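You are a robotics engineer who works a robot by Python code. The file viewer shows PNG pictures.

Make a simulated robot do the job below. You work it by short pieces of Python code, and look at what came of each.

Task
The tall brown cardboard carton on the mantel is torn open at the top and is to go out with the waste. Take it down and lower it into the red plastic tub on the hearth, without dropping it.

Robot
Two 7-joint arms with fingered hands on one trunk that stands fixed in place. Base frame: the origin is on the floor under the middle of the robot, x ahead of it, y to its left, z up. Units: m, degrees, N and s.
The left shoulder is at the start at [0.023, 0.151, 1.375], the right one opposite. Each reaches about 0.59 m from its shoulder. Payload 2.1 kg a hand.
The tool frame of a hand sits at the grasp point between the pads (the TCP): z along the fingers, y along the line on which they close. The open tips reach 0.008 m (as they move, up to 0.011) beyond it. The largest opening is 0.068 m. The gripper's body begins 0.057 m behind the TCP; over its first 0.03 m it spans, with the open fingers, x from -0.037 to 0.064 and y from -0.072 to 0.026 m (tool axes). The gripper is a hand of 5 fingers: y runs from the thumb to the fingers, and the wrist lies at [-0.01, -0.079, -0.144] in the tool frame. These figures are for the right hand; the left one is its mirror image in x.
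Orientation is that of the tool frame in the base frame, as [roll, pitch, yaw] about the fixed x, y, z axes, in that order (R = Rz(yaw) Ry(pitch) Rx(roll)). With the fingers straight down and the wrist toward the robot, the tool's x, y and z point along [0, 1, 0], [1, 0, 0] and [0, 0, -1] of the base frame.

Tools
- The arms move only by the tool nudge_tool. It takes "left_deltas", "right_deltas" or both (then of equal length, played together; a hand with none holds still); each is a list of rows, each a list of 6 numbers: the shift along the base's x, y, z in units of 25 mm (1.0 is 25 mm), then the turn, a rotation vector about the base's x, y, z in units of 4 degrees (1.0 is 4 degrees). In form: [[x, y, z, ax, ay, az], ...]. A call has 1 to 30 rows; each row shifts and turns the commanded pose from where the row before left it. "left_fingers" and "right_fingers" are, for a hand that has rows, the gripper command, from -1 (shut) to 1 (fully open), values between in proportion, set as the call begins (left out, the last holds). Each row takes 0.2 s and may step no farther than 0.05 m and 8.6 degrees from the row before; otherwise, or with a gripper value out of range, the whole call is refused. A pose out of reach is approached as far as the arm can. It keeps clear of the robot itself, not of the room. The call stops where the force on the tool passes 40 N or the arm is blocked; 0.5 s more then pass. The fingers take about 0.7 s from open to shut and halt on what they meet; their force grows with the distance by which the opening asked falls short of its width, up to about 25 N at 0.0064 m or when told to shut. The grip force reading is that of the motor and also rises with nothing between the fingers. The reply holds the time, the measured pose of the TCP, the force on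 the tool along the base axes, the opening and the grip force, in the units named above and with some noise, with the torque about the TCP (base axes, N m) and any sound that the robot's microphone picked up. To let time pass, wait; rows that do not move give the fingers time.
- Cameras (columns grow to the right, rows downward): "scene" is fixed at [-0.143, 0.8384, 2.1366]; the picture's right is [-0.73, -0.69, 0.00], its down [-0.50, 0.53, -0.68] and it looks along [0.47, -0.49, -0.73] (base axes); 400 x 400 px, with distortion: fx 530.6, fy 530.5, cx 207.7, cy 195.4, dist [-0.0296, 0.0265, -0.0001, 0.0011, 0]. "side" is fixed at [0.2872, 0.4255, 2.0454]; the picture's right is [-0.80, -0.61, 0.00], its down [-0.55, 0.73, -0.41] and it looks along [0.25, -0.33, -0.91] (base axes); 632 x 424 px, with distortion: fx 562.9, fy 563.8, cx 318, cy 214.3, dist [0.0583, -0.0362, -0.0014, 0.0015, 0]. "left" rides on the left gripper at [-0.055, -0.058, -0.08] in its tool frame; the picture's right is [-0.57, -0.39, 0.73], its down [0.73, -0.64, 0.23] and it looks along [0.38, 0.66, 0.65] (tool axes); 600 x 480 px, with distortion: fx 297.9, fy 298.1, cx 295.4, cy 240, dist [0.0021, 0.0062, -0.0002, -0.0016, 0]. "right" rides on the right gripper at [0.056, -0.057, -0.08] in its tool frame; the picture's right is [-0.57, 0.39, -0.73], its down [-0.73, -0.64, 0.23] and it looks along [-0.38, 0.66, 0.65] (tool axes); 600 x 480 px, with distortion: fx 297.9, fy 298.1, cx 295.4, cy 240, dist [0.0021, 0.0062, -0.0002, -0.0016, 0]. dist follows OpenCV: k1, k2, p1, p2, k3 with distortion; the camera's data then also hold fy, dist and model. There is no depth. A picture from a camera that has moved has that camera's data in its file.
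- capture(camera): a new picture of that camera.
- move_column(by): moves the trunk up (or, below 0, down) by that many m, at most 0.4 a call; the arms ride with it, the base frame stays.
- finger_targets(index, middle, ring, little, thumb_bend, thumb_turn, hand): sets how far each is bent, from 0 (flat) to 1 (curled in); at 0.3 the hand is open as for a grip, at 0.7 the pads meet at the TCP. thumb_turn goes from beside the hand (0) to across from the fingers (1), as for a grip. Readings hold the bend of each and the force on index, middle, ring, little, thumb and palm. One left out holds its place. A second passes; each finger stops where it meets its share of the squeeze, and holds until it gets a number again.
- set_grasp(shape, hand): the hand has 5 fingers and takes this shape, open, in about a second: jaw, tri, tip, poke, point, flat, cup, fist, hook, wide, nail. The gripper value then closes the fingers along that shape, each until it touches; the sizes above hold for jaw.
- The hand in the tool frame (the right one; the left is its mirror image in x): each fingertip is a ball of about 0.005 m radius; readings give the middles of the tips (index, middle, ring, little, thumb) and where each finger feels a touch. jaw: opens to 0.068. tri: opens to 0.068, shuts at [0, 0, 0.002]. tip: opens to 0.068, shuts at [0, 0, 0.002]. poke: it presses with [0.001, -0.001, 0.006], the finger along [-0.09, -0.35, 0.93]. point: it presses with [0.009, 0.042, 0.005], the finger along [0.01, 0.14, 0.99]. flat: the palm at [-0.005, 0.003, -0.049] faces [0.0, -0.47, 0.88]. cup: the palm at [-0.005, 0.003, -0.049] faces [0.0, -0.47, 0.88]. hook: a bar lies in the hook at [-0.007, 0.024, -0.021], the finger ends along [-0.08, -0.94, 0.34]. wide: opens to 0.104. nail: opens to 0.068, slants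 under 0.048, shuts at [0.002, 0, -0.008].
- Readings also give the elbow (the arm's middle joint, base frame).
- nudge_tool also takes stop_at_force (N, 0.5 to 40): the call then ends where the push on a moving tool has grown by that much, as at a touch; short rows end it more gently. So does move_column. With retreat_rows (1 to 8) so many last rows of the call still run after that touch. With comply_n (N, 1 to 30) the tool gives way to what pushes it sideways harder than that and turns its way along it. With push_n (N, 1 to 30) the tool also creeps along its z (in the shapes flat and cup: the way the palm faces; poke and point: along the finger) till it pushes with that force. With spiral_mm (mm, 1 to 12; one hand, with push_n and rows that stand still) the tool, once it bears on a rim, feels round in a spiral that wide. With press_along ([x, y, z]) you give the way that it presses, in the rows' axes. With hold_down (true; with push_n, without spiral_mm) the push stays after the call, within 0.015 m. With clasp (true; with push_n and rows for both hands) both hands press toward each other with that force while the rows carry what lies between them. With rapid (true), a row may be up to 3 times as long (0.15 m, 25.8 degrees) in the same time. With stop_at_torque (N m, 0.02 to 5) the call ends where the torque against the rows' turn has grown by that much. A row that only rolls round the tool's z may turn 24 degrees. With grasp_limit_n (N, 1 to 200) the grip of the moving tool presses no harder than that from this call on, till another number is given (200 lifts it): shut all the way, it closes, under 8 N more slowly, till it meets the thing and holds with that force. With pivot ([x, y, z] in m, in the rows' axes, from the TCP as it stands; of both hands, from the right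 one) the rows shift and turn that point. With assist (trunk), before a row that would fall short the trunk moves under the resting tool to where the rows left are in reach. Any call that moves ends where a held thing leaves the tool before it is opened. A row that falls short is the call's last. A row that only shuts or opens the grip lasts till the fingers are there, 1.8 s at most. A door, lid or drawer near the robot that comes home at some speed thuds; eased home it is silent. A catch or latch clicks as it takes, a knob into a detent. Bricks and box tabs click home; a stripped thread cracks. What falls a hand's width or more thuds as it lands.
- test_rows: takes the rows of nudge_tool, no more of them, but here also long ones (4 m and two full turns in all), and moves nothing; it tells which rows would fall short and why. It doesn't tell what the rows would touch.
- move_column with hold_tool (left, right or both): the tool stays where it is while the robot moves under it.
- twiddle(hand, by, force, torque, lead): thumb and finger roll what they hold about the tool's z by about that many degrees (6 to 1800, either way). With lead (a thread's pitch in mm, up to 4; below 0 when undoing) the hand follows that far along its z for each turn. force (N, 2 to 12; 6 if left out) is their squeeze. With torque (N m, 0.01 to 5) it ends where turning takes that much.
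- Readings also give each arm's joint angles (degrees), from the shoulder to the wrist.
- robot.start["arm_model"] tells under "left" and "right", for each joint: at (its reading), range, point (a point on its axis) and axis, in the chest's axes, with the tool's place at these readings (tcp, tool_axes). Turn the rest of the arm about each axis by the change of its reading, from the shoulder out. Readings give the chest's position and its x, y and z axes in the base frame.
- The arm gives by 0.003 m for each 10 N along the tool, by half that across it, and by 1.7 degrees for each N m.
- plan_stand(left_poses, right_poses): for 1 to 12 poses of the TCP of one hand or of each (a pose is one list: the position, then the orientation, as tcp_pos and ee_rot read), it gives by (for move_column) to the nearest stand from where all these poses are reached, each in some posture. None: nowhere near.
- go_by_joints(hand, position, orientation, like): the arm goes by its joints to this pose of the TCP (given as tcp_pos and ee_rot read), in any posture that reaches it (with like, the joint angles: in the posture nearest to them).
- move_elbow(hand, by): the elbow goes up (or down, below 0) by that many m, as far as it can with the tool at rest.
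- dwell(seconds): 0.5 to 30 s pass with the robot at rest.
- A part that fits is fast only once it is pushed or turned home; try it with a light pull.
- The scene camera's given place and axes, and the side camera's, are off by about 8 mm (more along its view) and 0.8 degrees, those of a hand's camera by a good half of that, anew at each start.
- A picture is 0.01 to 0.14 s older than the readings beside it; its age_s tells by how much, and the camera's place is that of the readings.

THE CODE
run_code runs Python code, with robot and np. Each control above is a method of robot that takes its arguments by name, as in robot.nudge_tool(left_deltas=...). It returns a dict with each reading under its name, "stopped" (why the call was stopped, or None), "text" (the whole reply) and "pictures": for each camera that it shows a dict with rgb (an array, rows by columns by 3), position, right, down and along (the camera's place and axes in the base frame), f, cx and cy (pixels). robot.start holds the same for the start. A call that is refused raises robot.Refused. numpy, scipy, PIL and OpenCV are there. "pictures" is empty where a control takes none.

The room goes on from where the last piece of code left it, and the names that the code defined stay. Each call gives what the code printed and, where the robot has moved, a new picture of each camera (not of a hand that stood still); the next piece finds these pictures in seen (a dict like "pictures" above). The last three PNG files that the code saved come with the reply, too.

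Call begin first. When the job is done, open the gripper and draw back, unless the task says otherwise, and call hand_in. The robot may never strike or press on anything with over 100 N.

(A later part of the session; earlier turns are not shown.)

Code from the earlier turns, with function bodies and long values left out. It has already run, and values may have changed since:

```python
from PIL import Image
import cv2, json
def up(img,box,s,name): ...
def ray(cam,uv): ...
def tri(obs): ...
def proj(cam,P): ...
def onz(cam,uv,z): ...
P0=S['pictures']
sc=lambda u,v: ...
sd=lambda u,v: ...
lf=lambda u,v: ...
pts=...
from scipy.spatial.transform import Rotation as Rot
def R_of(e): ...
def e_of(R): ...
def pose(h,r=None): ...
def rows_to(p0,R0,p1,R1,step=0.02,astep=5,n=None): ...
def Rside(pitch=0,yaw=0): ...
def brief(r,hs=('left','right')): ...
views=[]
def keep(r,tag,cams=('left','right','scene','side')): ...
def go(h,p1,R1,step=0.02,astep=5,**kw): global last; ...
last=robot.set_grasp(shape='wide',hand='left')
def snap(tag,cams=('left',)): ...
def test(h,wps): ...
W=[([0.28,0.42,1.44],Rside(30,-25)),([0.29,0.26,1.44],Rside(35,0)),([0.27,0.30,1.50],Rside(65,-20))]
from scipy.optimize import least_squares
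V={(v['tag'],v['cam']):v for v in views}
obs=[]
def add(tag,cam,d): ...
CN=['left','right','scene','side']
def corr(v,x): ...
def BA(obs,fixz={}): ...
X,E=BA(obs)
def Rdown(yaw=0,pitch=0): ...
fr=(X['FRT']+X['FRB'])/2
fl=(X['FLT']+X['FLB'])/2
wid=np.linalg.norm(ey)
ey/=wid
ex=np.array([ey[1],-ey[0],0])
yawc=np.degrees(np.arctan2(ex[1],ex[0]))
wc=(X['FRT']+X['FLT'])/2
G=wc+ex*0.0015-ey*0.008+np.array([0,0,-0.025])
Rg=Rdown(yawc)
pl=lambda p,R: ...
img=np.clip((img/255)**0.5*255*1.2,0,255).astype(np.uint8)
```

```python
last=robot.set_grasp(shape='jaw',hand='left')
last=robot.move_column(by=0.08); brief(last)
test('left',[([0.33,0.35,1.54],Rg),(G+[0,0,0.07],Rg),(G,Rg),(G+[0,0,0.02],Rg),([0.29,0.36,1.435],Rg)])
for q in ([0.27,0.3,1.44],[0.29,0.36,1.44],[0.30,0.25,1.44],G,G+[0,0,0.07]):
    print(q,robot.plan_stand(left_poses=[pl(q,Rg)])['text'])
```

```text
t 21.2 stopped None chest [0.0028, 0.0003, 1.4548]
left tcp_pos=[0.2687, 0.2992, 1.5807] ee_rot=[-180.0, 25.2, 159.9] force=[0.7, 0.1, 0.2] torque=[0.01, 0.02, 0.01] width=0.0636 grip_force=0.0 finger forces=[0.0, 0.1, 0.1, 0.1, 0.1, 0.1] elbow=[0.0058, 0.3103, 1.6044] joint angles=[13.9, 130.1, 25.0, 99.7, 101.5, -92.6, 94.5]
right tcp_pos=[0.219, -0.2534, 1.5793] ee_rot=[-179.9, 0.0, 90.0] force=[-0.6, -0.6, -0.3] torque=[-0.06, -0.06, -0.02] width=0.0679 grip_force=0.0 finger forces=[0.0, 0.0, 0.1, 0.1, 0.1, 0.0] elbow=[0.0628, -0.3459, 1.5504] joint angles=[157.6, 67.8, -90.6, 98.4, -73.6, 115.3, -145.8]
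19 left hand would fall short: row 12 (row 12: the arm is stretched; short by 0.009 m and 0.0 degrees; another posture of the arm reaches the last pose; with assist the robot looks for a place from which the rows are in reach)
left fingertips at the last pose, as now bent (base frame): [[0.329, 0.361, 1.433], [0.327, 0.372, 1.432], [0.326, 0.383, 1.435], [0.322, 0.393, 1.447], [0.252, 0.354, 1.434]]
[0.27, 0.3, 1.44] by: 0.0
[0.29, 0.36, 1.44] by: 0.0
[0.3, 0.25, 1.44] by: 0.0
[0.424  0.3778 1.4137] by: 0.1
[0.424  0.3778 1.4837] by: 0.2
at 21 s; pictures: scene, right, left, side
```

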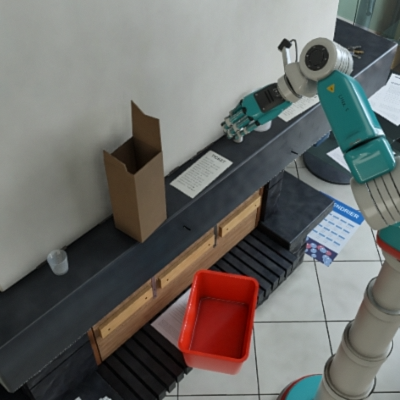

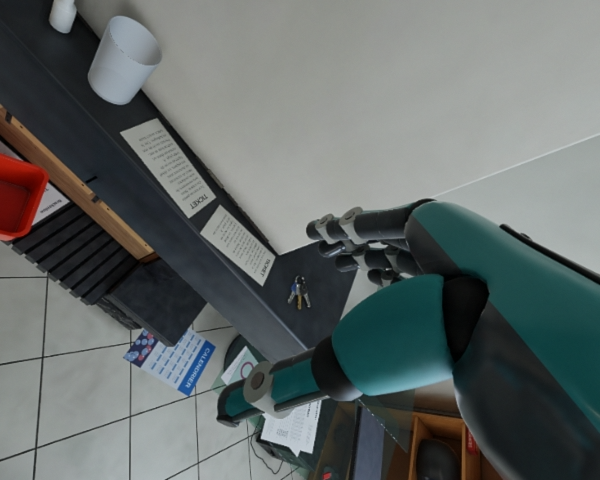

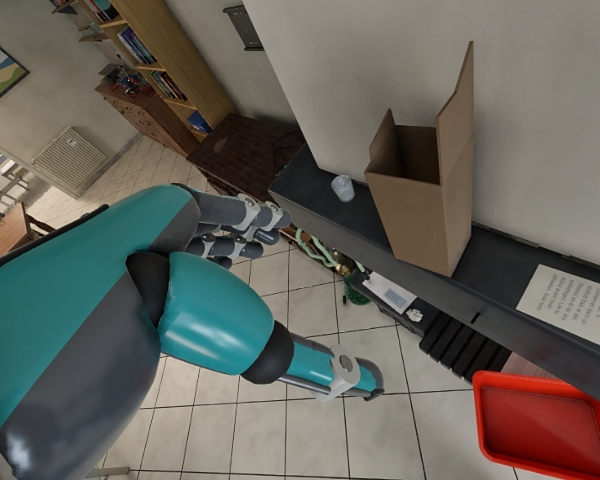

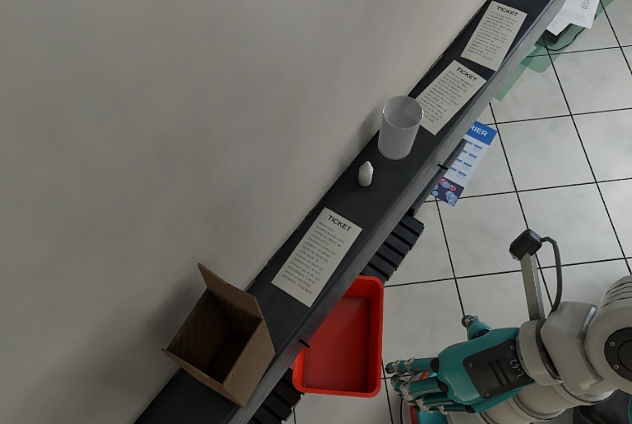

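```python
keep({'pictures':seen},'s2',('left','right'))
last=robot.move_column(by=0.10); brief(last)
PRE=G-ex*0.09+[0,0,0.08]
test('left',[(PRE,Rg),(G+[0,0,0.06],Rg),(G,Rg),(G+[0,0,0.02],Rg),([0.29,0.36,1.435],Rg)])
```

```text
t 23.0 stopped None chest [0.002, -0.0009, 1.5545]
left tcp_pos=[0.2691, 0.2994, 1.6813] ee_rot=[-180.0, 25.1, 159.9] force=[-1.1, 0.0, -0.1] torque=[0.0, 0.02, -0.01] width=0.0636 grip_force=0.1 finger forces=[0.0, 0.0, 0.1, 0.1, 0.1, 0.1] elbow=[0.0051, 0.3058, 1.7098] joint angles=[14.8, 132.2, 22.0, 99.5, 103.3, -90.2, 94.1]
right tcp_pos=[0.2176, -0.2529, 1.6804] ee_rot=[-179.9, 0.0, 90.0] force=[0.3, -0.2, -0.5] torque=[0.0, 0.02, 0.0] width=0.0679 grip_force=0.0 finger forces=[0.0, 0.0, 0.0, 0.0, 0.1, 0.0] elbow=[0.0598, -0.343, 1.6515] joint angles=[156.9, 67.9, -90.1, 98.6, -73.8, 115.3, -145.6]
19 every row is in reach
left fingertips at the last pose, as now bent (base frame): [[0.328, 0.361, 1.432], [0.327, 0.372, 1.431], [0.325, 0.383, 1.434], [0.322, 0.392, 1.446], [0.252, 0.354, 1.433]]
at 23 s; pictures: scene, right, left, side
```

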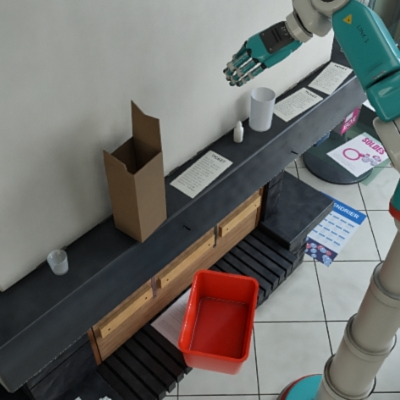

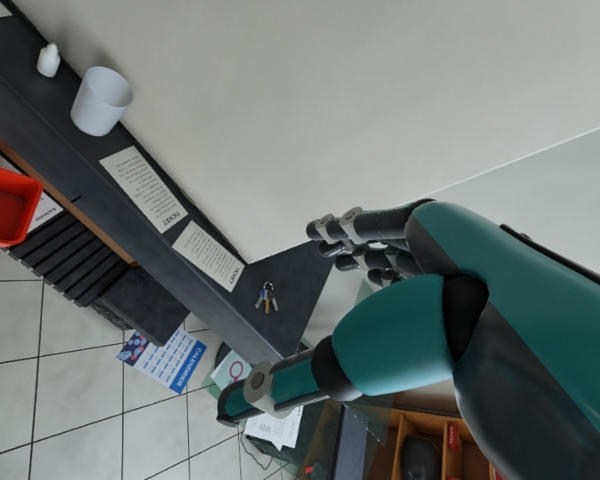

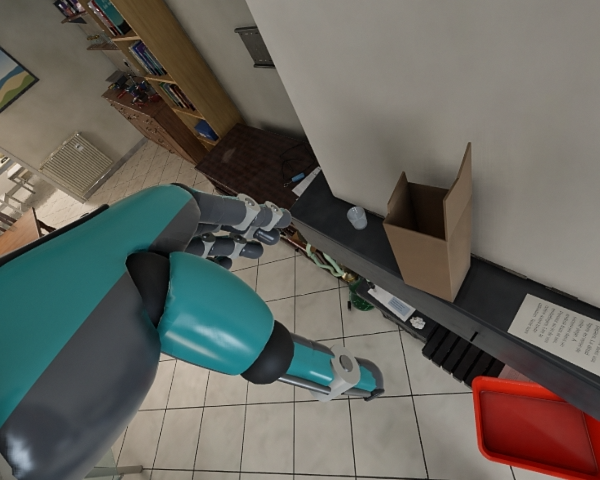

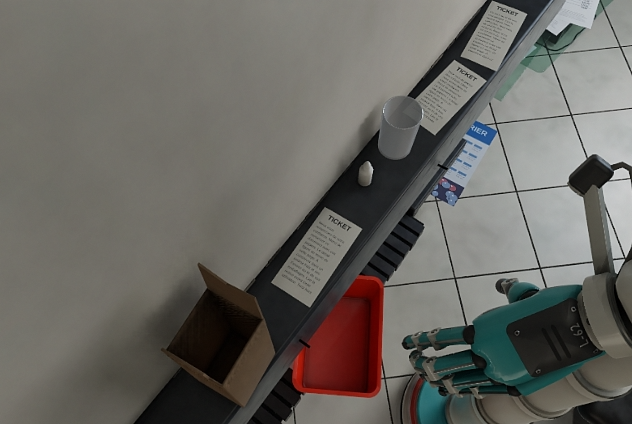

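```python
keep({'pictures':seen},'s3',('left','right'))
r=go('left',PRE,Rg,left_fingers=0.1); brief(r,('left',)); print(PRE, r['left_fingertips'])
r=go('left',PRE,Rg); brief(r,('left',))
```

```text
t 26.8 stopped None chest [0.0037, 0.0008, 1.555]
left tcp_pos=[0.3352, 0.3614, 1.4926] ee_rot=[179.9, -0.1, 98.7] force=[0.3, -1.1, -0.6] torque=[0.02, -0.03, -0.02] width=0.0368 grip_force=0.1 finger forces=[0.0, 0.1, 0.0, 0.0, 0.0, 0.0] elbow=[0.0472, 0.3605, 1.6101] joint angles=[-4.4, 103.9, 11.9, 94.9, 93.2, -60.3, 18.7]
[0.335  0.3645 1.4937] [[-0.0042, 0.0229, 0.0034], [0.0074, 0.0234, 0.0032], [0.0179, 0.0241, 0.0007], [0.0281, 0.0259, -0.008], [-0.0007, -0.0231, 0.0019]]
t 27.3 stopped None chest [0.0036, 0.0008, 1.555]
left tcp_pos=[0.3325, 0.3649, 1.4939] ee_rot=[180.0, -0.2, 98.3] force=[0.3, 0.7, -0.3] torque=[0.0, -0.05, 0.01] width=0.0368 grip_force=0.1 finger forces=[0.1, 0.1, 0.1, 0.1, 0.0, 0.0] elbow=[0.0508, 0.362, 1.6074] joint angles=[-3.8, 103.4, 11.9, 94.0, 93.7, -60.9, 16.9]
at 27 s; pictures: scene, left, side
```

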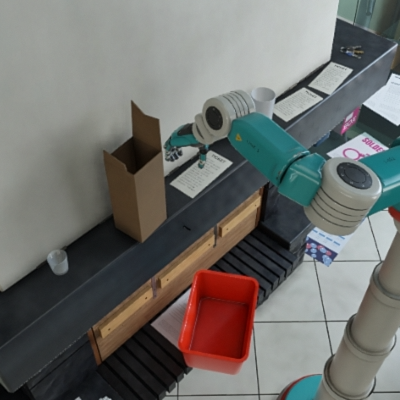

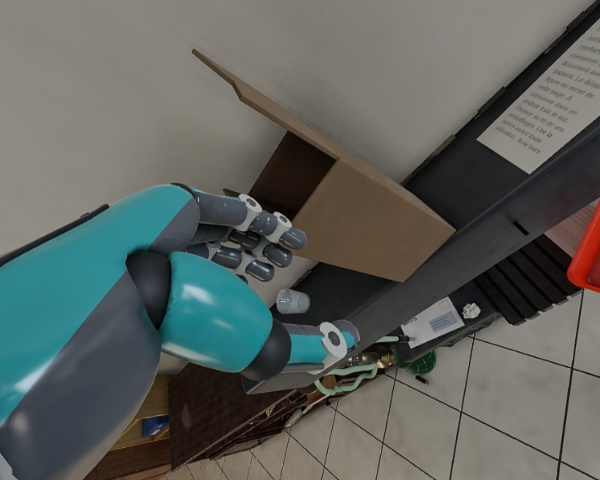

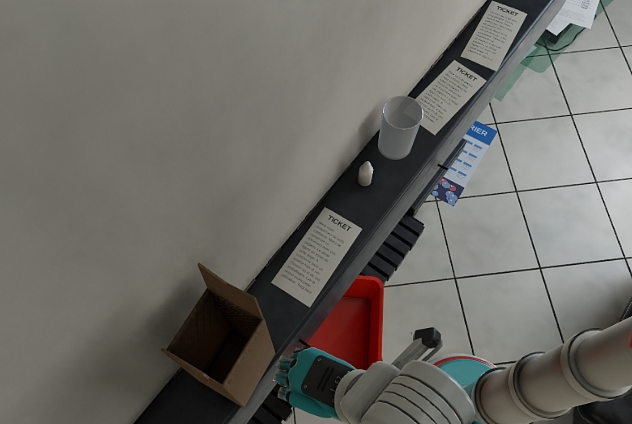

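```python
keep({'pictures':seen},'s4',('left',))
V={(v['tag'],v['cam']):v for v in views}
def overlay(v,cam,P,box,s,name,gam=1):
    c=corr(v,E[cam]);x0,y0,x1,y1=box
    img=np.clip((v['rgb']/255.)**gam*255,0,255).astype(np.uint8)
    im=np.array(Image.fromarray(img[y0:y1,x0:x1]).resize(((x1-x0)*s,(y1-y0)*s),Image.BICUBIC))
    for uv in proj(c,np.array(P)):
        cv2.circle(im,(int((uv[0]-x0+.5)*s),int((uv[1]-y0+.5)*s)),3,(0,255,0),-1)
    Image.fromarray(im).save(name)
def tips(h='left'):
    p,R=pose(h);return [p+R@np.array(t) for t in last[h+'_fingertips']]
cp=[X[k] for k in ['FRB','FLB','FRT','FLT','BRT','Rflap back','Rflap front','Lflap back']]
overlay(seen['left'],'left',cp+tips(),(180,30,480,380),3,'a.png')
overlay(seen['side'],'side',cp+tips(),(150,250,400,424),4,'b.png',0.7)
overlay(seen['scene'],'scene',cp+tips(),(90,80,260,250),5,'c.png',0.7)
```

```text
at 27 s; pictures: a.png, b.png, c.png
```

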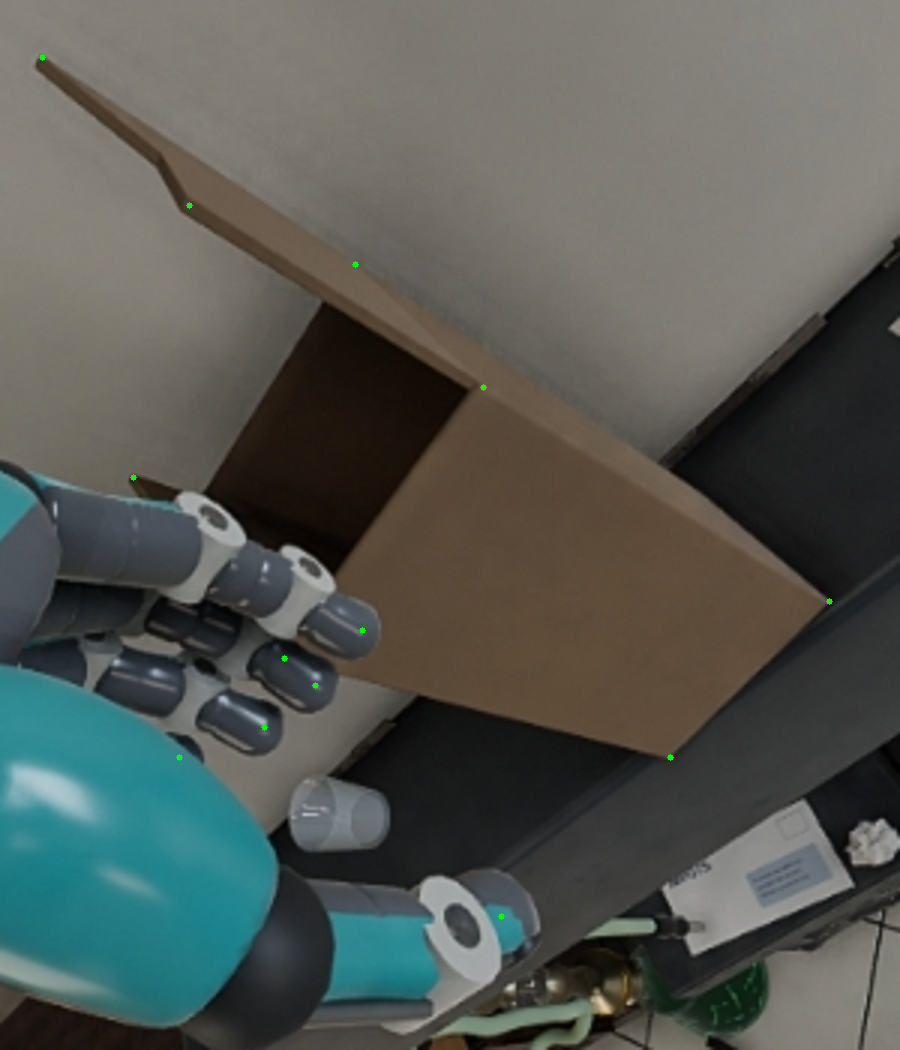

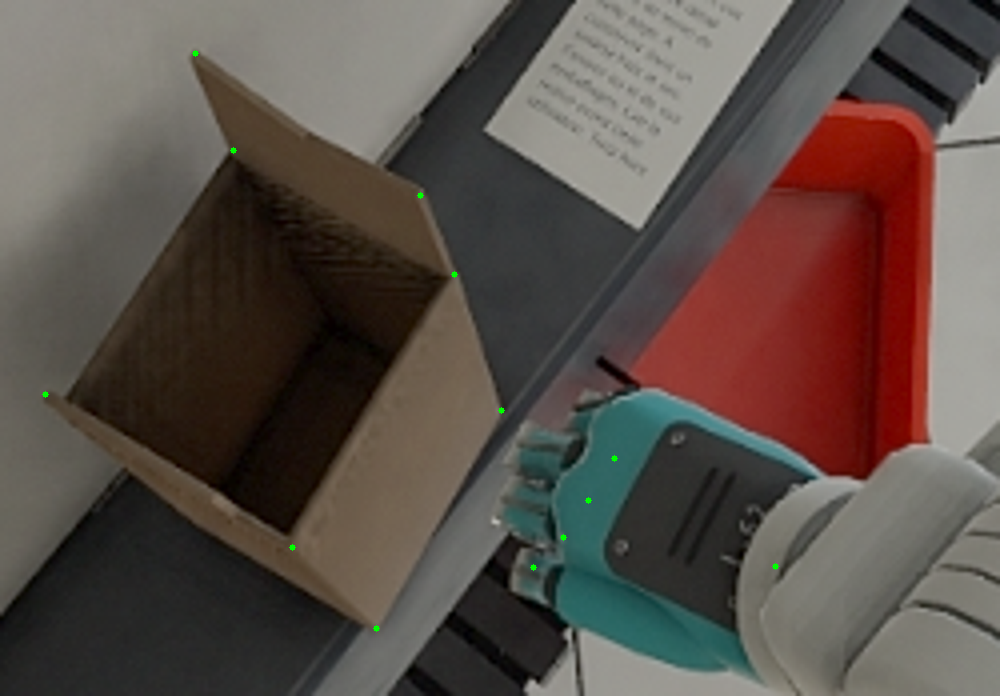

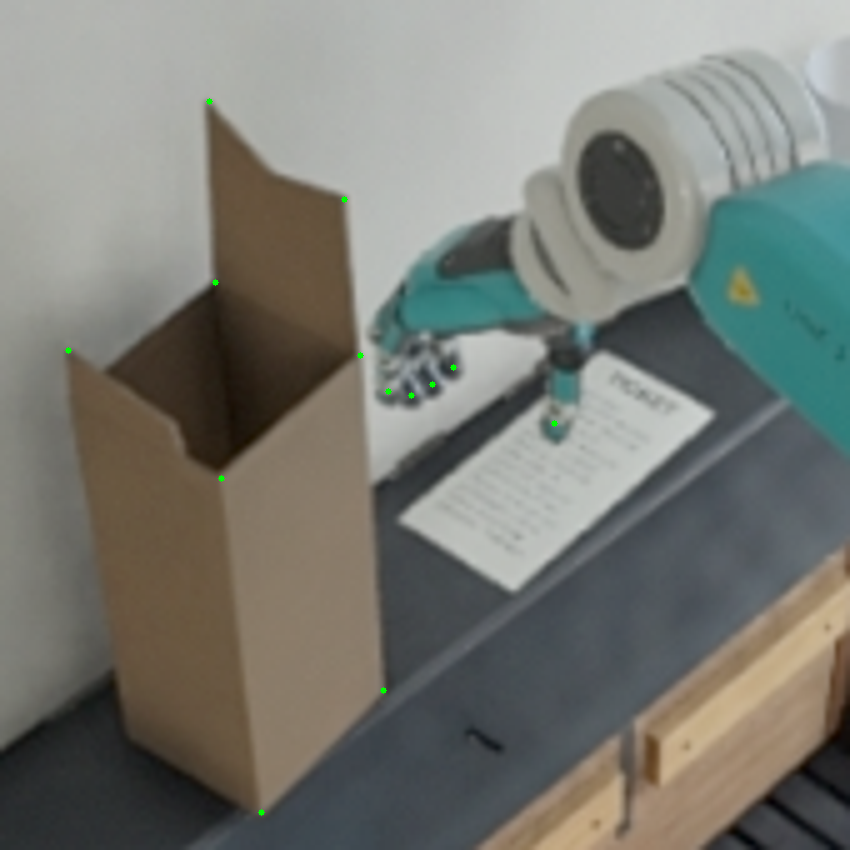

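```python
r=go('left',G+[0,0,0.045],Rg,step=0.008,stop_at_force=3); brief(r,('left',)); print(G+[0,0,0.045])
r=robot.dwell(seconds=0.5); last=r; brief(r,('left',))
```

```text
t 31.6 stopped None chest [0.0055, -0.0001, 1.5549]
left tcp_pos=[0.4253, 0.3796, 1.4596] ee_rot=[179.9, 0.3, 98.5] force=[-0.4, 0.0, 0.2] torque=[0.03, 0.0, 0.01] width=0.0368 grip_force=0.1 finger forces=[0.0, 0.1, 0.0, 0.0, 0.0, 0.0] elbow=[0.1439, 0.3196, 1.6185] joint angles=[-54.4, 125.6, 34.9, 55.8, 122.7, -44.9, -2.9]
[0.424  0.3778 1.4587]
t 32.1 stopped None chest [0.0051, -0.0, 1.555]
left tcp_pos=[0.425, 0.3797, 1.4599] ee_rot=[179.8, 0.3, 98.5] force=[0.0, -0.1, 0.3] torque=[0.03, 0.0, -0.03] width=0.0368 grip_force=0.1 finger forces=[0.1, 0.1, 0.1, 0.1, 0.0, 0.0] elbow=[0.1439, 0.3196, 1.6185] joint angles=[-54.3, 125.6, 34.9, 55.8, 122.6, -44.9, -2.8]
at 32 s; pictures: scene, left, side
```

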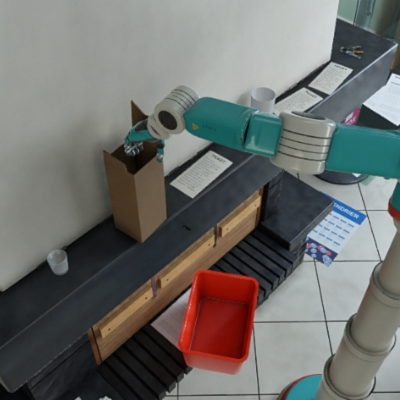

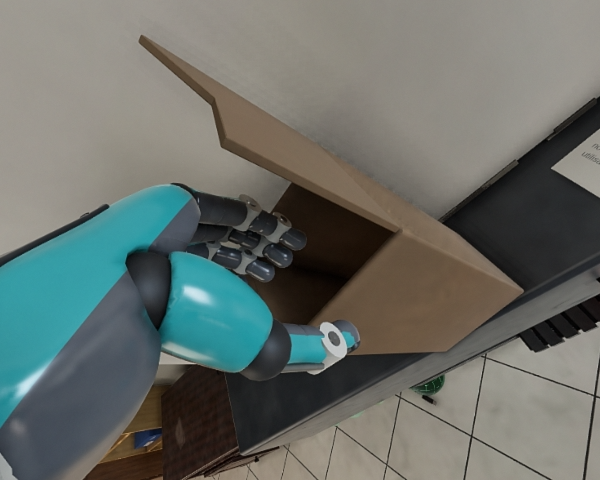

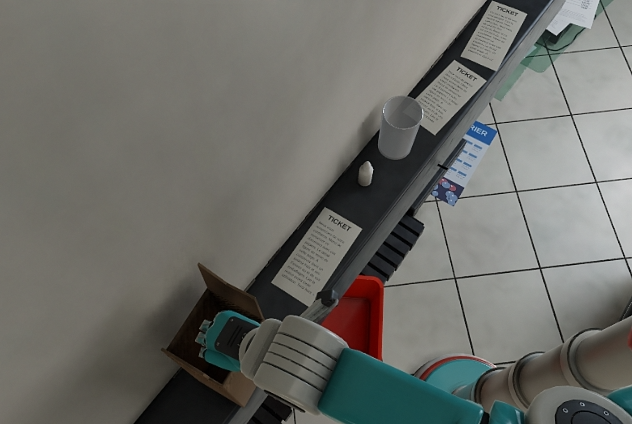

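```python
r=go('left',G+[0,0.001,0],Rg,step=0.005,stop_at_force=2.5); brief(r,('left',)); print(G)
r=robot.dwell(seconds=1.5); last=r; brief(r,('left',)); F0=np.array(r['left_force'])
r=robot.capture(camera='left')
overlay(r['pictures']['left'],'left',cp+tips()+[wc],(80,0,600,440),2,'a.png')
```

```text
t 34.5 stopped None chest [0.0053, -0.0, 1.555]
left tcp_pos=[0.425, 0.3788, 1.4124] ee_rot=[-179.7, 0.1, 98.6] force=[-0.4, -0.1, -0.2] torque=[0.03, -0.03, 0.0] width=0.0368 grip_force=0.0 finger forces=[0.0, 0.1, 0.0, 0.0, 0.1, 0.0] elbow=[0.1484, 0.3193, 1.6016] joint angles=[-61.2, 124.7, 34.4, 58.4, 121.9, -36.7, -1.4]
[0.424  0.3778 1.4137]
t 36.0 stopped None chest [0.0053, -0.0, 1.555]
left tcp_pos=[0.4249, 0.3789, 1.4126] ee_rot=[-179.7, 0.1, 98.6] force=[-0.3, 0.0, -0.7] torque=[0.02, -0.01, -0.02] width=0.0368 grip_force=0.2 finger forces=[0.0, 0.1, 0.1, 0.0, 0.1, 0.1] elbow=[0.1484, 0.3193, 1.6016] joint angles=[-61.1, 124.6, 34.4, 58.4, 121.9, -36.7, -1.4]
at 36 s; pictures: scene, left, side, a.png
```

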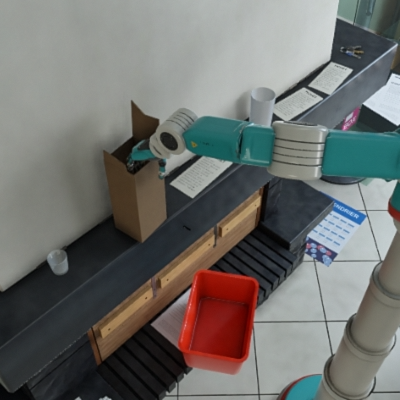

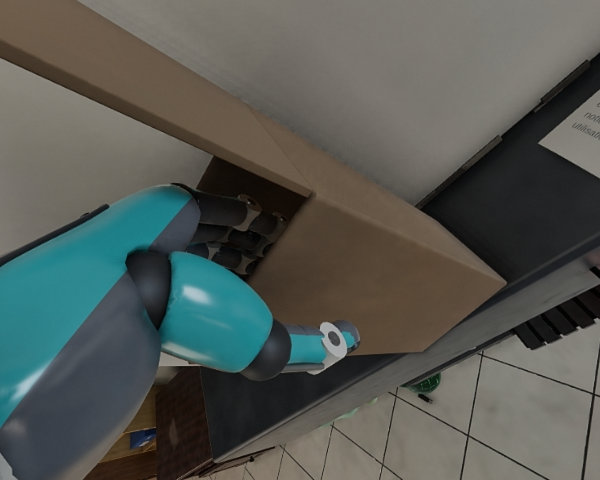

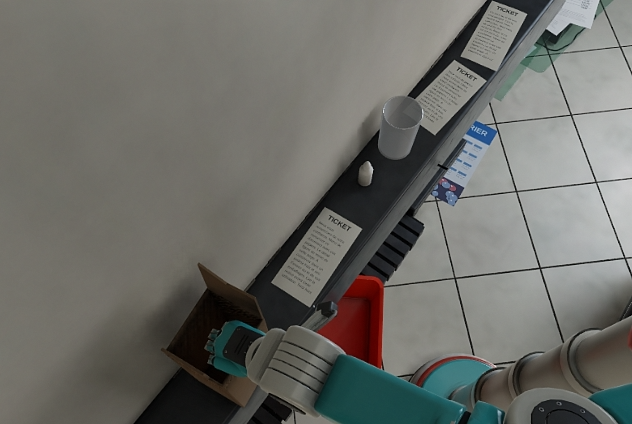

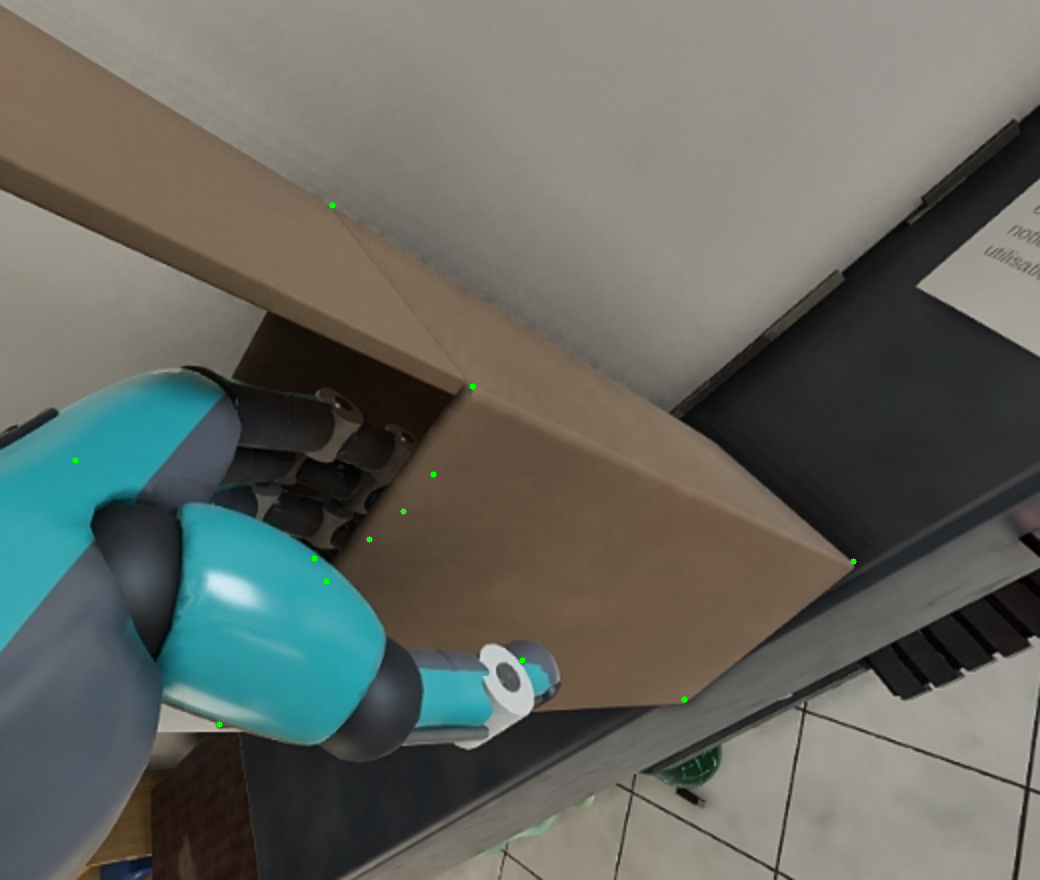

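```python
Z=[0,0,0,0,0,0]
last=robot.nudge_tool(left_deltas=[[-0.03,0,0,0,0,0],Z,Z],left_fingers=-0.6); brief(last,('left',))
last=robot.nudge_tool(left_deltas=[Z]*6,left_fingers=-1,grasp_limit_n=15); brief(last,('left',)); print(last['text'])
```

```text
t 37.6 stopped None chest [0.0055, -0.0, 1.555]
left tcp_pos=[0.4236, 0.3781, 1.4113] ee_rot=[-179.7, 0.1, 98.6] force=[-0.5, 0.1, -0.6] torque=[-0.01, 0.02, 0.04] width=0.0118 grip_force=0.1 finger forces=[0.0, 0.1, 0.0, 0.0, 0.0, 0.0] elbow=[0.1473, 0.3216, 1.6027] joint angles=[-61.0, 124.5, 34.2, 58.8, 121.7, -36.4, -1.1]
t 39.2 stopped None chest [0.0054, -0.0, 1.5549]
left tcp_pos=[0.4235, 0.3782, 1.4113] ee_rot=[-179.7, 0.1, 98.6] force=[0.2, 0.5, 0.2] torque=[-0.02, 0.01, -0.01] width=0.0001 grip_force=15.4 finger forces=[9.9, 2.8, 0.9, 0.4, 13.9, 0.0] elbow=[0.1473, 0.3216, 1.6027] joint angles=[-61.0, 124.5, 34.2, 58.9, 121.7, -36.4, -1.1]
time_s: 39.2
left_tcp_pos: [0.4235, 0.3782, 1.4113]
left_ee_rot: [-179.7, 0.1, 98.6]
left_force: [0.2, 0.5, 0.2]
left_mean force: [-0.01, 0.06, 0.15]
left_torque: [-0.02, 0.01, -0.01]
left_width: 0.0001
left_grip_force: 15.4
left_shape: jaw
left_bend: [0.66, 0.71, 0.71, 0.72, 0.7, 1.0]
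left_finger forces: [9.9, 2.8, 0.9, 0.4, 13.9, 0.0]
left_fingertips: [[-0.0044, 0.0048, 0.004], [0.0058, 0.0041, 0.0018], [0.0179, 0.0016, -0.0006], [0.0283, 0.0001, -0.0083], [-0.0003, -0.0029, 0.0021]]
left_touch: [[-0.0055, 0.0032, 0.0037], [0.0059, 0.0003, 0.0017], [0.0175, -0.0009, 0.0001], [0.0269, -0.0032, -0.0078], [-0.0008, -0.0004, 0.0019]]
left_joint angles: [-61.0, 124.5, 34.2, 58.9, 121.7, -36.4, -1.1]
left_elbow: [0.1473, 0.3216, 1.6027]
right_tcp_pos: [0.2185, -0.2522, 1.6794]
right_ee_rot: [-179.9, 0.1, 90.0]
right_force: [-0.4, 0.4, -0.2]
right_mean force: [0.03, 0.03, 0.11]
right_torque: [0.01, 0.0, -0.04]
right_width: 0.0679
right_grip_force: 0.1
right_shape: jaw
right_bend: [0.3, 0.3, 0.3, 0.3, 0.3, 0.97]
right_finger forces: [0.0, 0.0, 0.0, 0.1, 0.0, 0.0]
right_fingertips: [[0.0043, 0.038, 0.0023], [-0.007, 0.0391, 0.0032], [-0.0176, 0.0399, 0.0003], [-0.0281, 0.0375, -0.0124], [0.0002, -0.0392, 0.001]]
right_joint angles: [157.2, 67.9, -89.9, 98.7, -73.5, 115.7, -145.5]
right_elbow: [0.0617, -0.3439, 1.6553]
left joints allow a turn about the tool's z of: [10.0, -60.0]
trunk travel left (down, up): [-0.794, 0.109]
chest position: [0.0054, -0.0, 1.5549]
chest axes: [[1.0, 0.0, -0.0039], [0.0, 1.0, -0.0003], [0.0039, 0.0003, 1.0]]
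at 39 s; pictures: scene, left, side
```

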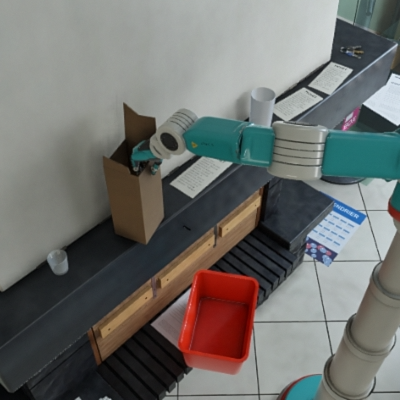

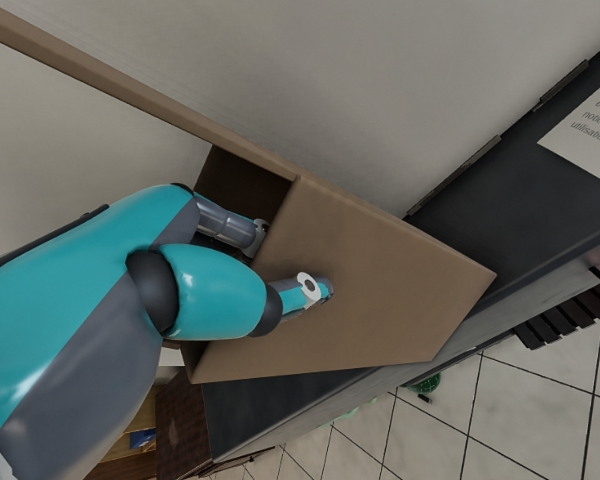

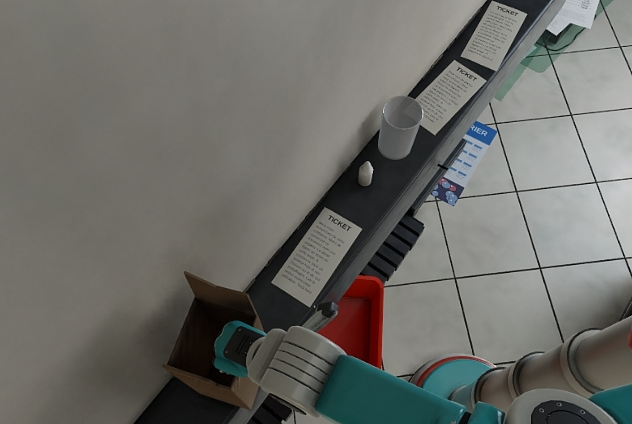

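```python
last=robot.nudge_tool(left_deltas=[[0,0,0.12,0,0,0]]*5); brief(last,('left',))
last=robot.dwell(seconds=2); print(last['text'].split('right_tcp_pos')[0])
```

```text
t 40.7 stopped None chest [0.0054, 0.0001, 1.5549]
left tcp_pos=[0.4239, 0.38, 1.4286] ee_rot=[-179.6, 0.1, 98.6] force=[-0.5, -0.3, -0.7] torque=[0.0, 0.02, 0.01] width=0.0001 grip_force=15.0 finger forces=[10.9, 1.7, 0.9, 0.9, 14.3, 0.0] elbow=[0.1512, 0.3227, 1.6075] joint angles=[-58.7, 124.8, 34.5, 57.9, 121.8, -39.6, -1.6]
time_s: 42.7
left_tcp_pos: [0.424, 0.38, 1.4285]
left_ee_rot: [-179.7, 0.1, 98.6]
left_force: [0.8, -1.0, -0.5]
left_mean force: [0.08, 0.08, -0.66]
left_torque: [-0.02, 0.03, 0.02]
left_width: 0.0001
left_grip_force: 15.0
left_shape: jaw
left_bend: [0.66, 0.7, 0.71, 0.72, 0.7, 1.0]
left_finger forces: [11.0, 1.2, 1.0, 1.2, 14.3, 0.0]
left_fingertips: [[-0.0044, 0.0048, 0.004], [0.0074, 0.0037, 0.0022], [0.0179, 0.0016, -0.0006], [0.0283, 0.0001, -0.0083], [-0.0003, -0.0029, 0.0021]]
left_touch: [[-0.0038, 0.0022, 0.0033], [0.0066, 0.0008, 0.0022], [0.0169, -0.0018, -0.0011], [0.0272, -0.0034, -0.0083], [0.0011, -0.0007, 0.002]]
left_joint angles: [-58.7, 124.8, 34.6, 57.8, 121.8, -39.5, -1.6]
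left_elbow: [0.1512, 0.3227, 1.6075]
at 43 s; pictures: scene, left, side
```

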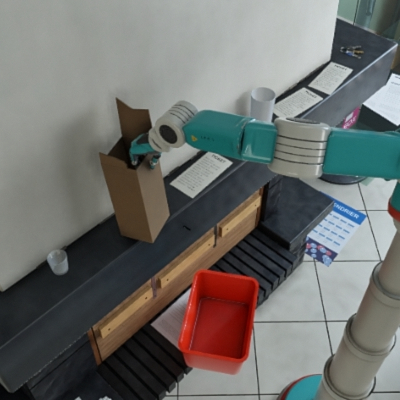

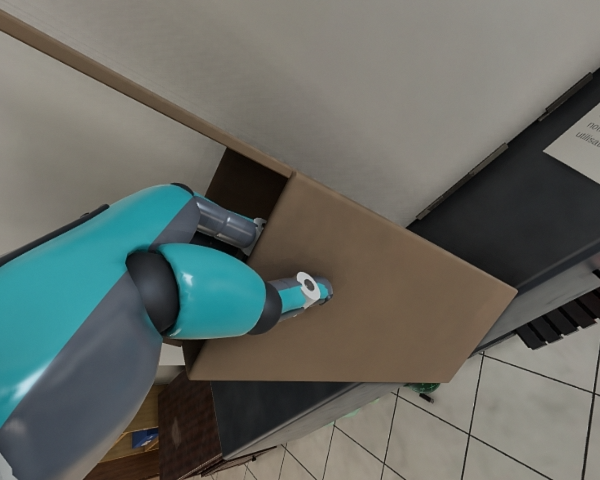

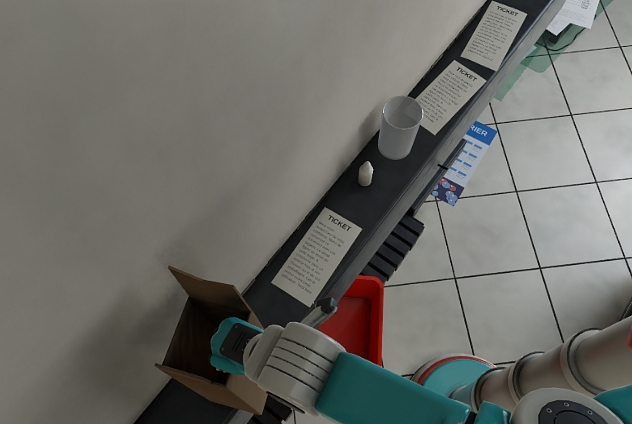

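```python
B0=np.stack([ex,ey,[0,0,1]],1)
M={k:B0.T@(X[k]-wc) for k in ['FRB','FLB','FRT','FLT','BRT','Rflap back','Rflap front','Lflap back']}
M['BRB']=np.array([0.073,-0.0413,-0.199]);M['BLB']=np.array([0.073,0.0413,-0.199]);M['BLT']=np.array([0.073,0.0413,0])
def fit(o,pics):
    p,R=pose('left')
    def res(x):
        Rc=R_of(x[3:]);return np.concatenate([proj(corr(pics[c],E[c]),x[:3]+Rc@M[k])[0]-uv for c,d in o.items() for k,uv in d.items()])
    s=least_squares(res,np.r_[p+[0,0,0.025],0,0,15],loss='soft_l1')
    print('fit',s.x,'rms',np.sqrt((s.fun**2).mean()))
    Rc=R_of(s.x[3:])
    for k in ['FRB','FLB','BRB','BLB','Rflap back']: print(k,s.x[:3]+Rc@M[k])
    return R.T@(s.x[:3]-p),R.T@Rc
inh=fit({'left':{'FRB':(517,291),'FLB':(449,381),'FRT':(297,171),'FLT':(189,379)},
'scene':{'FLB':(153,243),'FRB':(170,214),'Rflap back':(116,97),'Lflap back':(99,152),'BLB':(121,235)},
'side':{'Rflap back':(168,265),'Rflap front':(235,286),'Lflap back':(155,364),'FLB':(262,415)}},seen)
last=robot.nudge_tool(left_deltas=[Z]*3,left_fingers=-1,grasp_limit_n=22); brief(last,('left',))
last=robot.nudge_tool(left_deltas=[[-0.08,0,0.12,0,0,0]]*5); brief(last,('left',))
last=robot.dwell(seconds=2); print(last['text'].split('right_tcp_pos')[0])
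```

```text
fit [ 0.4249  0.3844  1.4543  1.4353  6.19   23.1323] rms 0.9117128619893169
FRB [0.4208 0.3419 1.2556]
FLB [0.3885 0.4184 1.2577]
BRB [0.4861 0.371  1.2476]
BLB [0.4538 0.447  1.2497]
Rflap back [0.5104 0.3732 1.5361]
t 43.3 stopped None chest [0.0055, 0.0001, 1.5549]
left tcp_pos=[0.424, 0.38, 1.4285] ee_rot=[-179.7, 0.1, 98.6] force=[1.1, 0.4, -1.0] torque=[-0.04, 0.0, 0.0] width=0.0001 grip_force=22.2 finger forces=[15.3, 3.4, 1.2, 1.4, 21.2, 0.0] elbow=[0.1512, 0.3227, 1.6075] joint angles=[-58.7, 124.8, 34.6, 57.8, 121.8, -39.5, -1.6]
t 44.8 stopped None chest [0.0052, 0.0002, 1.555]
left tcp_pos=[0.4121, 0.3779, 1.4428] ee_rot=[-179.7, 0.1, 98.6] force=[0.3, 0.4, 0.2] torque=[0.0, 0.02, 0.0] width=0.0001 grip_force=22.2 finger forces=[15.5, 3.5, 1.2, 1.6, 21.8, 0.0] elbow=[0.1315, 0.3275, 1.6199] joint angles=[-51.5, 122.3, 31.4, 63.7, 117.8, -41.1, 1.9]
time_s: 46.8
left_tcp_pos: [0.4122, 0.3778, 1.4428]
left_ee_rot: [-179.7, 0.1, 98.6]
left_force: [-0.3, -0.6, -1.0]
left_mean force: [0.02, -0.07, -0.56]
left_torque: [0.0, -0.01, 0.0]
left_width: 0.0001
left_grip_force: 21.9
left_shape: jaw
left_bend: [0.67, 0.7, 0.72, 0.72, 0.7, 1.0]
left_finger forces: [15.3, 3.5, 1.3, 1.6, 21.6, 0.0]
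left_fingertips: [[-0.0043, 0.0053, 0.0024], [0.0057, 0.0032, 0.0034], [0.0185, 0.0009, -0.0015], [0.0282, -0.0013, -0.0075], [-0.0003, -0.0029, 0.0021]]
left_touch: [[-0.0052, 0.0034, 0.0023], [0.0049, 0.0009, 0.0013], [0.0185, -0.0022, -0.0016], [0.0268, -0.0026, -0.0087], [0.0002, -0.0016, 0.0018]]
left_joint angles: [-51.5, 122.4, 31.4, 63.7, 117.8, -41.1, 1.9]
left_elbow: [0.1315, 0.3275, 1.6199]
at 47 s; pictures: scene, left, side
```

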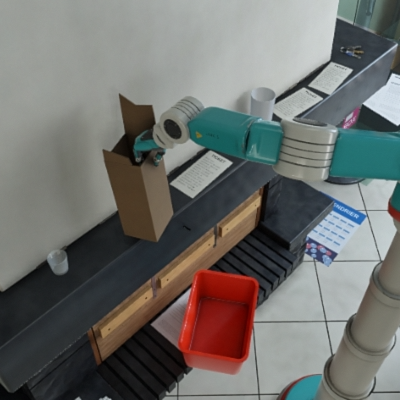

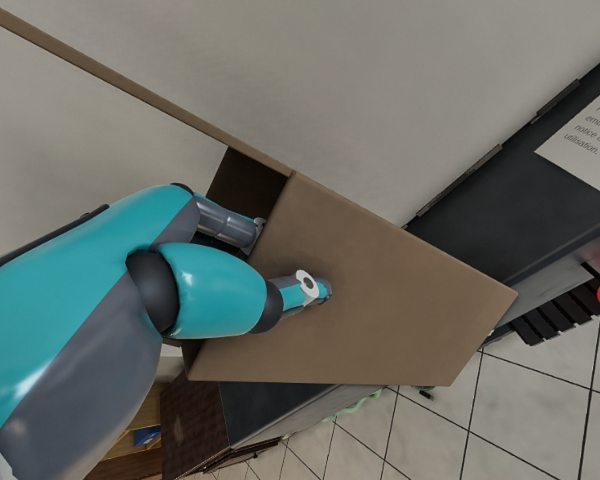

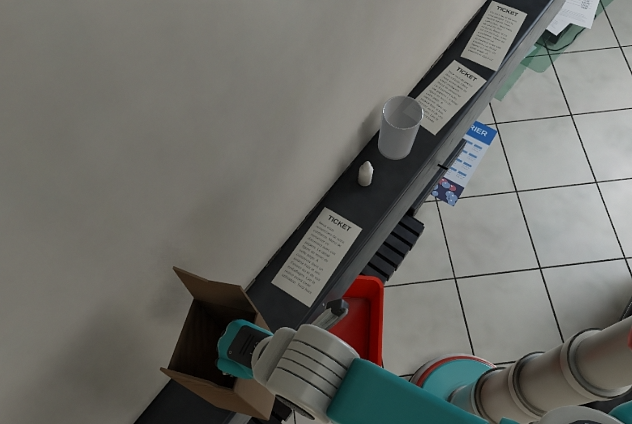

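```python
p,R=pose('left')
T1=np.array([0.275,0.31,1.45])
if test('left',[([0.33,0.36,1.45],R),(T1,R)]):
    r=go('left',[0.33,0.36,1.45],R,step=0.007); brief(r,('left',))
    if not r['stopped']:
        r=go('left',T1,R,step=0.007); brief(r,('left',))
```

```text
5 every row is in reach
left fingertips at the last pose, as now bent (base frame): [[0.282, 0.308, 1.447], [0.278, 0.317, 1.447], [0.274, 0.33, 1.451], [0.271, 0.338, 1.458], [0.273, 0.309, 1.448]]
t 49.8 stopped None chest [0.0025, 0.0002, 1.5555]
left tcp_pos=[0.3311, 0.3599, 1.4503] ee_rot=[-179.7, 0.1, 98.6] force=[-0.1, 0.0, -1.3] torque=[-0.05, 0.02, -0.01] width=0.0001 grip_force=22.6 finger forces=[15.2, 3.3, 1.3, 1.8, 21.6, 0.0] elbow=[0.0483, 0.3637, 1.5969] joint angles=[0.4, 101.2, -0.4, 99.4, 87.8, -53.2, 22.4]
t 52.9 stopped None chest [0.0022, -0.0002, 1.5555]
left tcp_pos=[0.276, 0.311, 1.4507] ee_rot=[-179.7, 0.1, 98.6] force=[-1.4, 0.7, 0.0] torque=[0.0, -0.01, -0.03] width=0.0001 grip_force=21.9 finger forces=[15.5, 1.9, 1.9, 1.7, 21.0, 0.1] elbow=[0.0003, 0.3548, 1.6437] joint angles=[27.1, 116.7, -32.3, 125.8, 83.9, -43.8, 41.6]
at 53 s; pictures: scene, left, side
```

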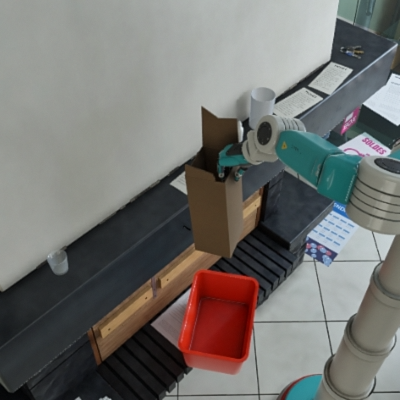

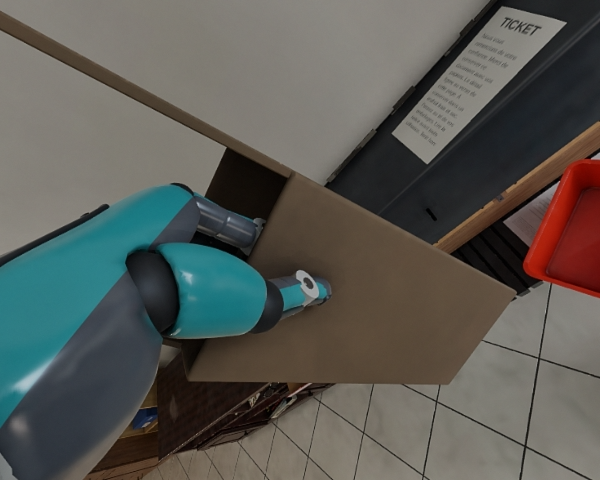

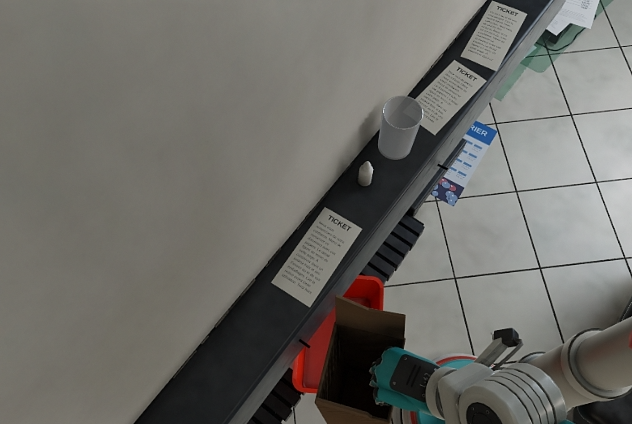

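```python
keep({'pictures':seen},'s5',('left',))
for d in (-0.15,-0.15):
    last=robot.move_column(by=d); brief(last)
    if last['stopped']: break
```

```text
t 55.2 stopped None chest [0.0046, 0.0002, 1.405]
left tcp_pos=[0.2748, 0.3104, 1.3014] ee_rot=[-179.7, 0.1, 98.6] force=[0.7, -1.0, 0.1] torque=[-0.05, 0.04, 0.02] width=0.0001 grip_force=21.9 finger forces=[15.2, 2.0, 2.2, 1.0, 20.2, 0.1] elbow=[-0.001, 0.3563, 1.4808] joint angles=[32.7, 114.3, -35.0, 126.0, 83.0, -47.2, 40.7]
right tcp_pos=[0.2177, -0.2508, 1.5309] ee_rot=[-179.9, 0.1, 90.0] force=[-0.1, 0.1, 0.8] torque=[0.01, -0.02, -0.03] width=0.0679 grip_force=0.0 finger forces=[0.0, 0.0, 0.0, 0.0, 0.0, 0.1] elbow=[0.0619, -0.3439, 1.5008] joint angles=[158.4, 67.8, -90.8, 98.5, -73.3, 115.5, -145.6]
t 57.6 stopped None chest [0.0097, 0.0007, 1.2553]
left tcp_pos=[0.2751, 0.3102, 1.1507] ee_rot=[-179.7, 0.1, 98.6] force=[0.0, 0.3, -0.2] torque=[-0.04, -0.01, 0.03] width=0.0001 grip_force=22.2 finger forces=[15.0, 2.4, 2.4, 0.8, 20.3, 0.0] elbow=[0.0035, 0.3549, 1.3321] joint angles=[36.2, 115.4, -37.4, 127.3, 82.9, -46.5, 40.7]
right tcp_pos=[0.2172, -0.2512, 1.3811] ee_rot=[-179.9, 0.1, 89.9] force=[-1.1, -0.5, -0.4] torque=[0.01, 0.03, -0.01] width=0.0679 grip_force=0.0 finger forces=[0.1, 0.0, 0.0, 0.0, 0.1, 0.0] elbow=[0.0652, -0.344, 1.3558] joint angles=[162.9, 68.3, -93.5, 99.3, -72.1, 115.3, -145.3]
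at 58 s; pictures: scene, right, left, side
```

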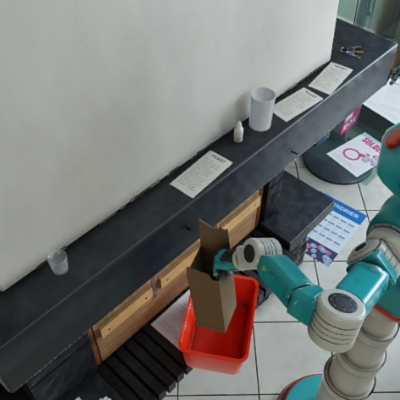

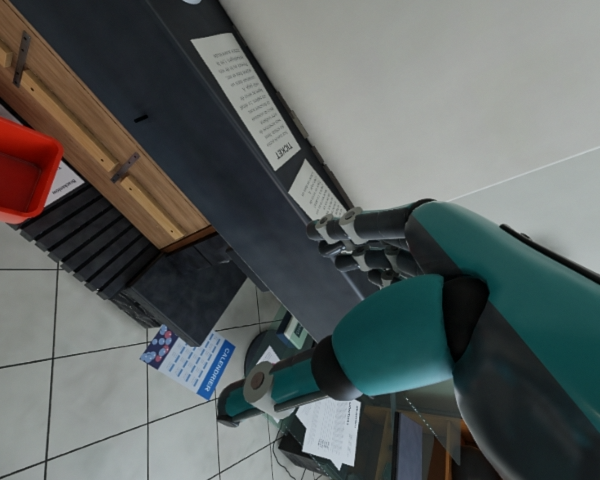

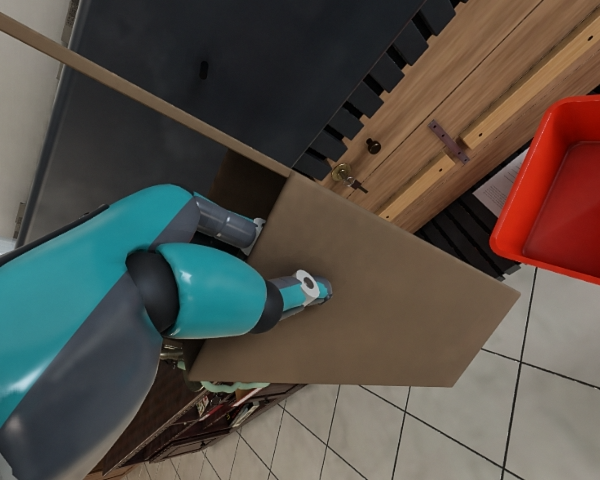

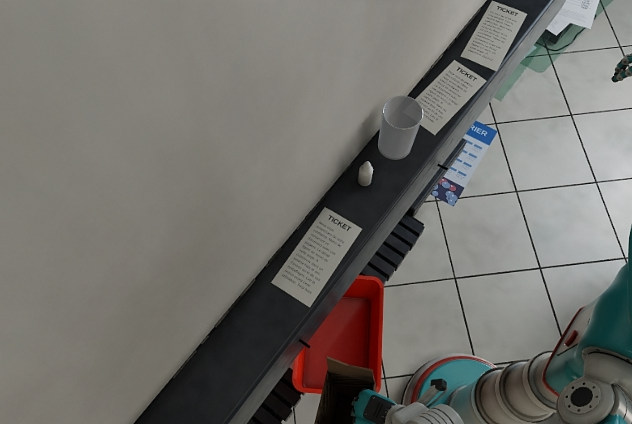

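```python
keep({'pictures':seen},'s6',('left','right'))
for i,d in enumerate((-0.17,-0.17)):
    last=robot.move_column(by=d); brief(last)
    if last['stopped']: break
    if i==0: snap('s7')
print(last['trunk travel left (down, up)'])
```

```text
t 60.2 stopped None chest [0.0251, 0.0003, 1.0859]
left tcp_pos=[0.2748, 0.3113, 0.9816] ee_rot=[-179.8, 0.1, 98.6] force=[-0.3, 0.3, -1.1] torque=[0.0, 0.01, 0.04] width=0.0001 grip_force=22.3 finger forces=[14.8, 2.5, 2.7, 0.9, 20.7, 0.0] elbow=[-0.0017, 0.3469, 1.1733] joint angles=[42.0, 120.8, -41.4, 130.5, 85.0, -42.6, 39.8]
right tcp_pos=[0.224, -0.2529, 1.2069] ee_rot=[-178.9, -0.1, 90.0] force=[0.0, 0.0, -0.6] torque=[-0.01, -0.01, 0.02] width=0.0679 grip_force=0.0 finger forces=[0.0, 0.0, 0.0, 0.0, 0.0, 0.1] elbow=[0.071, -0.346, 1.1864] joint angles=[170.1, 68.9, -97.3, 100.4, -70.0, 115.4, -144.7]
t 62.9 stopped None chest [0.0474, 0.0006, 0.916]
left tcp_pos=[0.2743, 0.3123, 0.8119] ee_rot=[-179.6, 0.1, 98.6] force=[-0.4, 0.6, -0.3] torque=[0.01, 0.03, 0.02] width=0.0001 grip_force=22.4 finger forces=[14.6, 2.4, 2.6, 0.6, 20.6, 0.0] elbow=[0.0005, 0.3308, 1.0218] joint angles=[50.1, 129.0, -46.8, 135.1, 88.3, -36.5, 37.2]
right tcp_pos=[0.2591, -0.2513, 1.0137] ee_rot=[-173.1, 0.0, 89.9] force=[-0.1, 0.4, 0.6] torque=[-0.02, 0.03, -0.04] width=0.0679 grip_force=0.1 finger forces=[0.0, 0.0, 0.0, 0.1, 0.0, 0.0] elbow=[0.107, -0.3459, 1.0058] joint angles=[169.8, 69.4, -96.6, 101.2, -70.2, 115.4, -144.3]
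[-0.154, 0.749]
at 63 s; pictures: scene, right, left, side, s7_left.png
```

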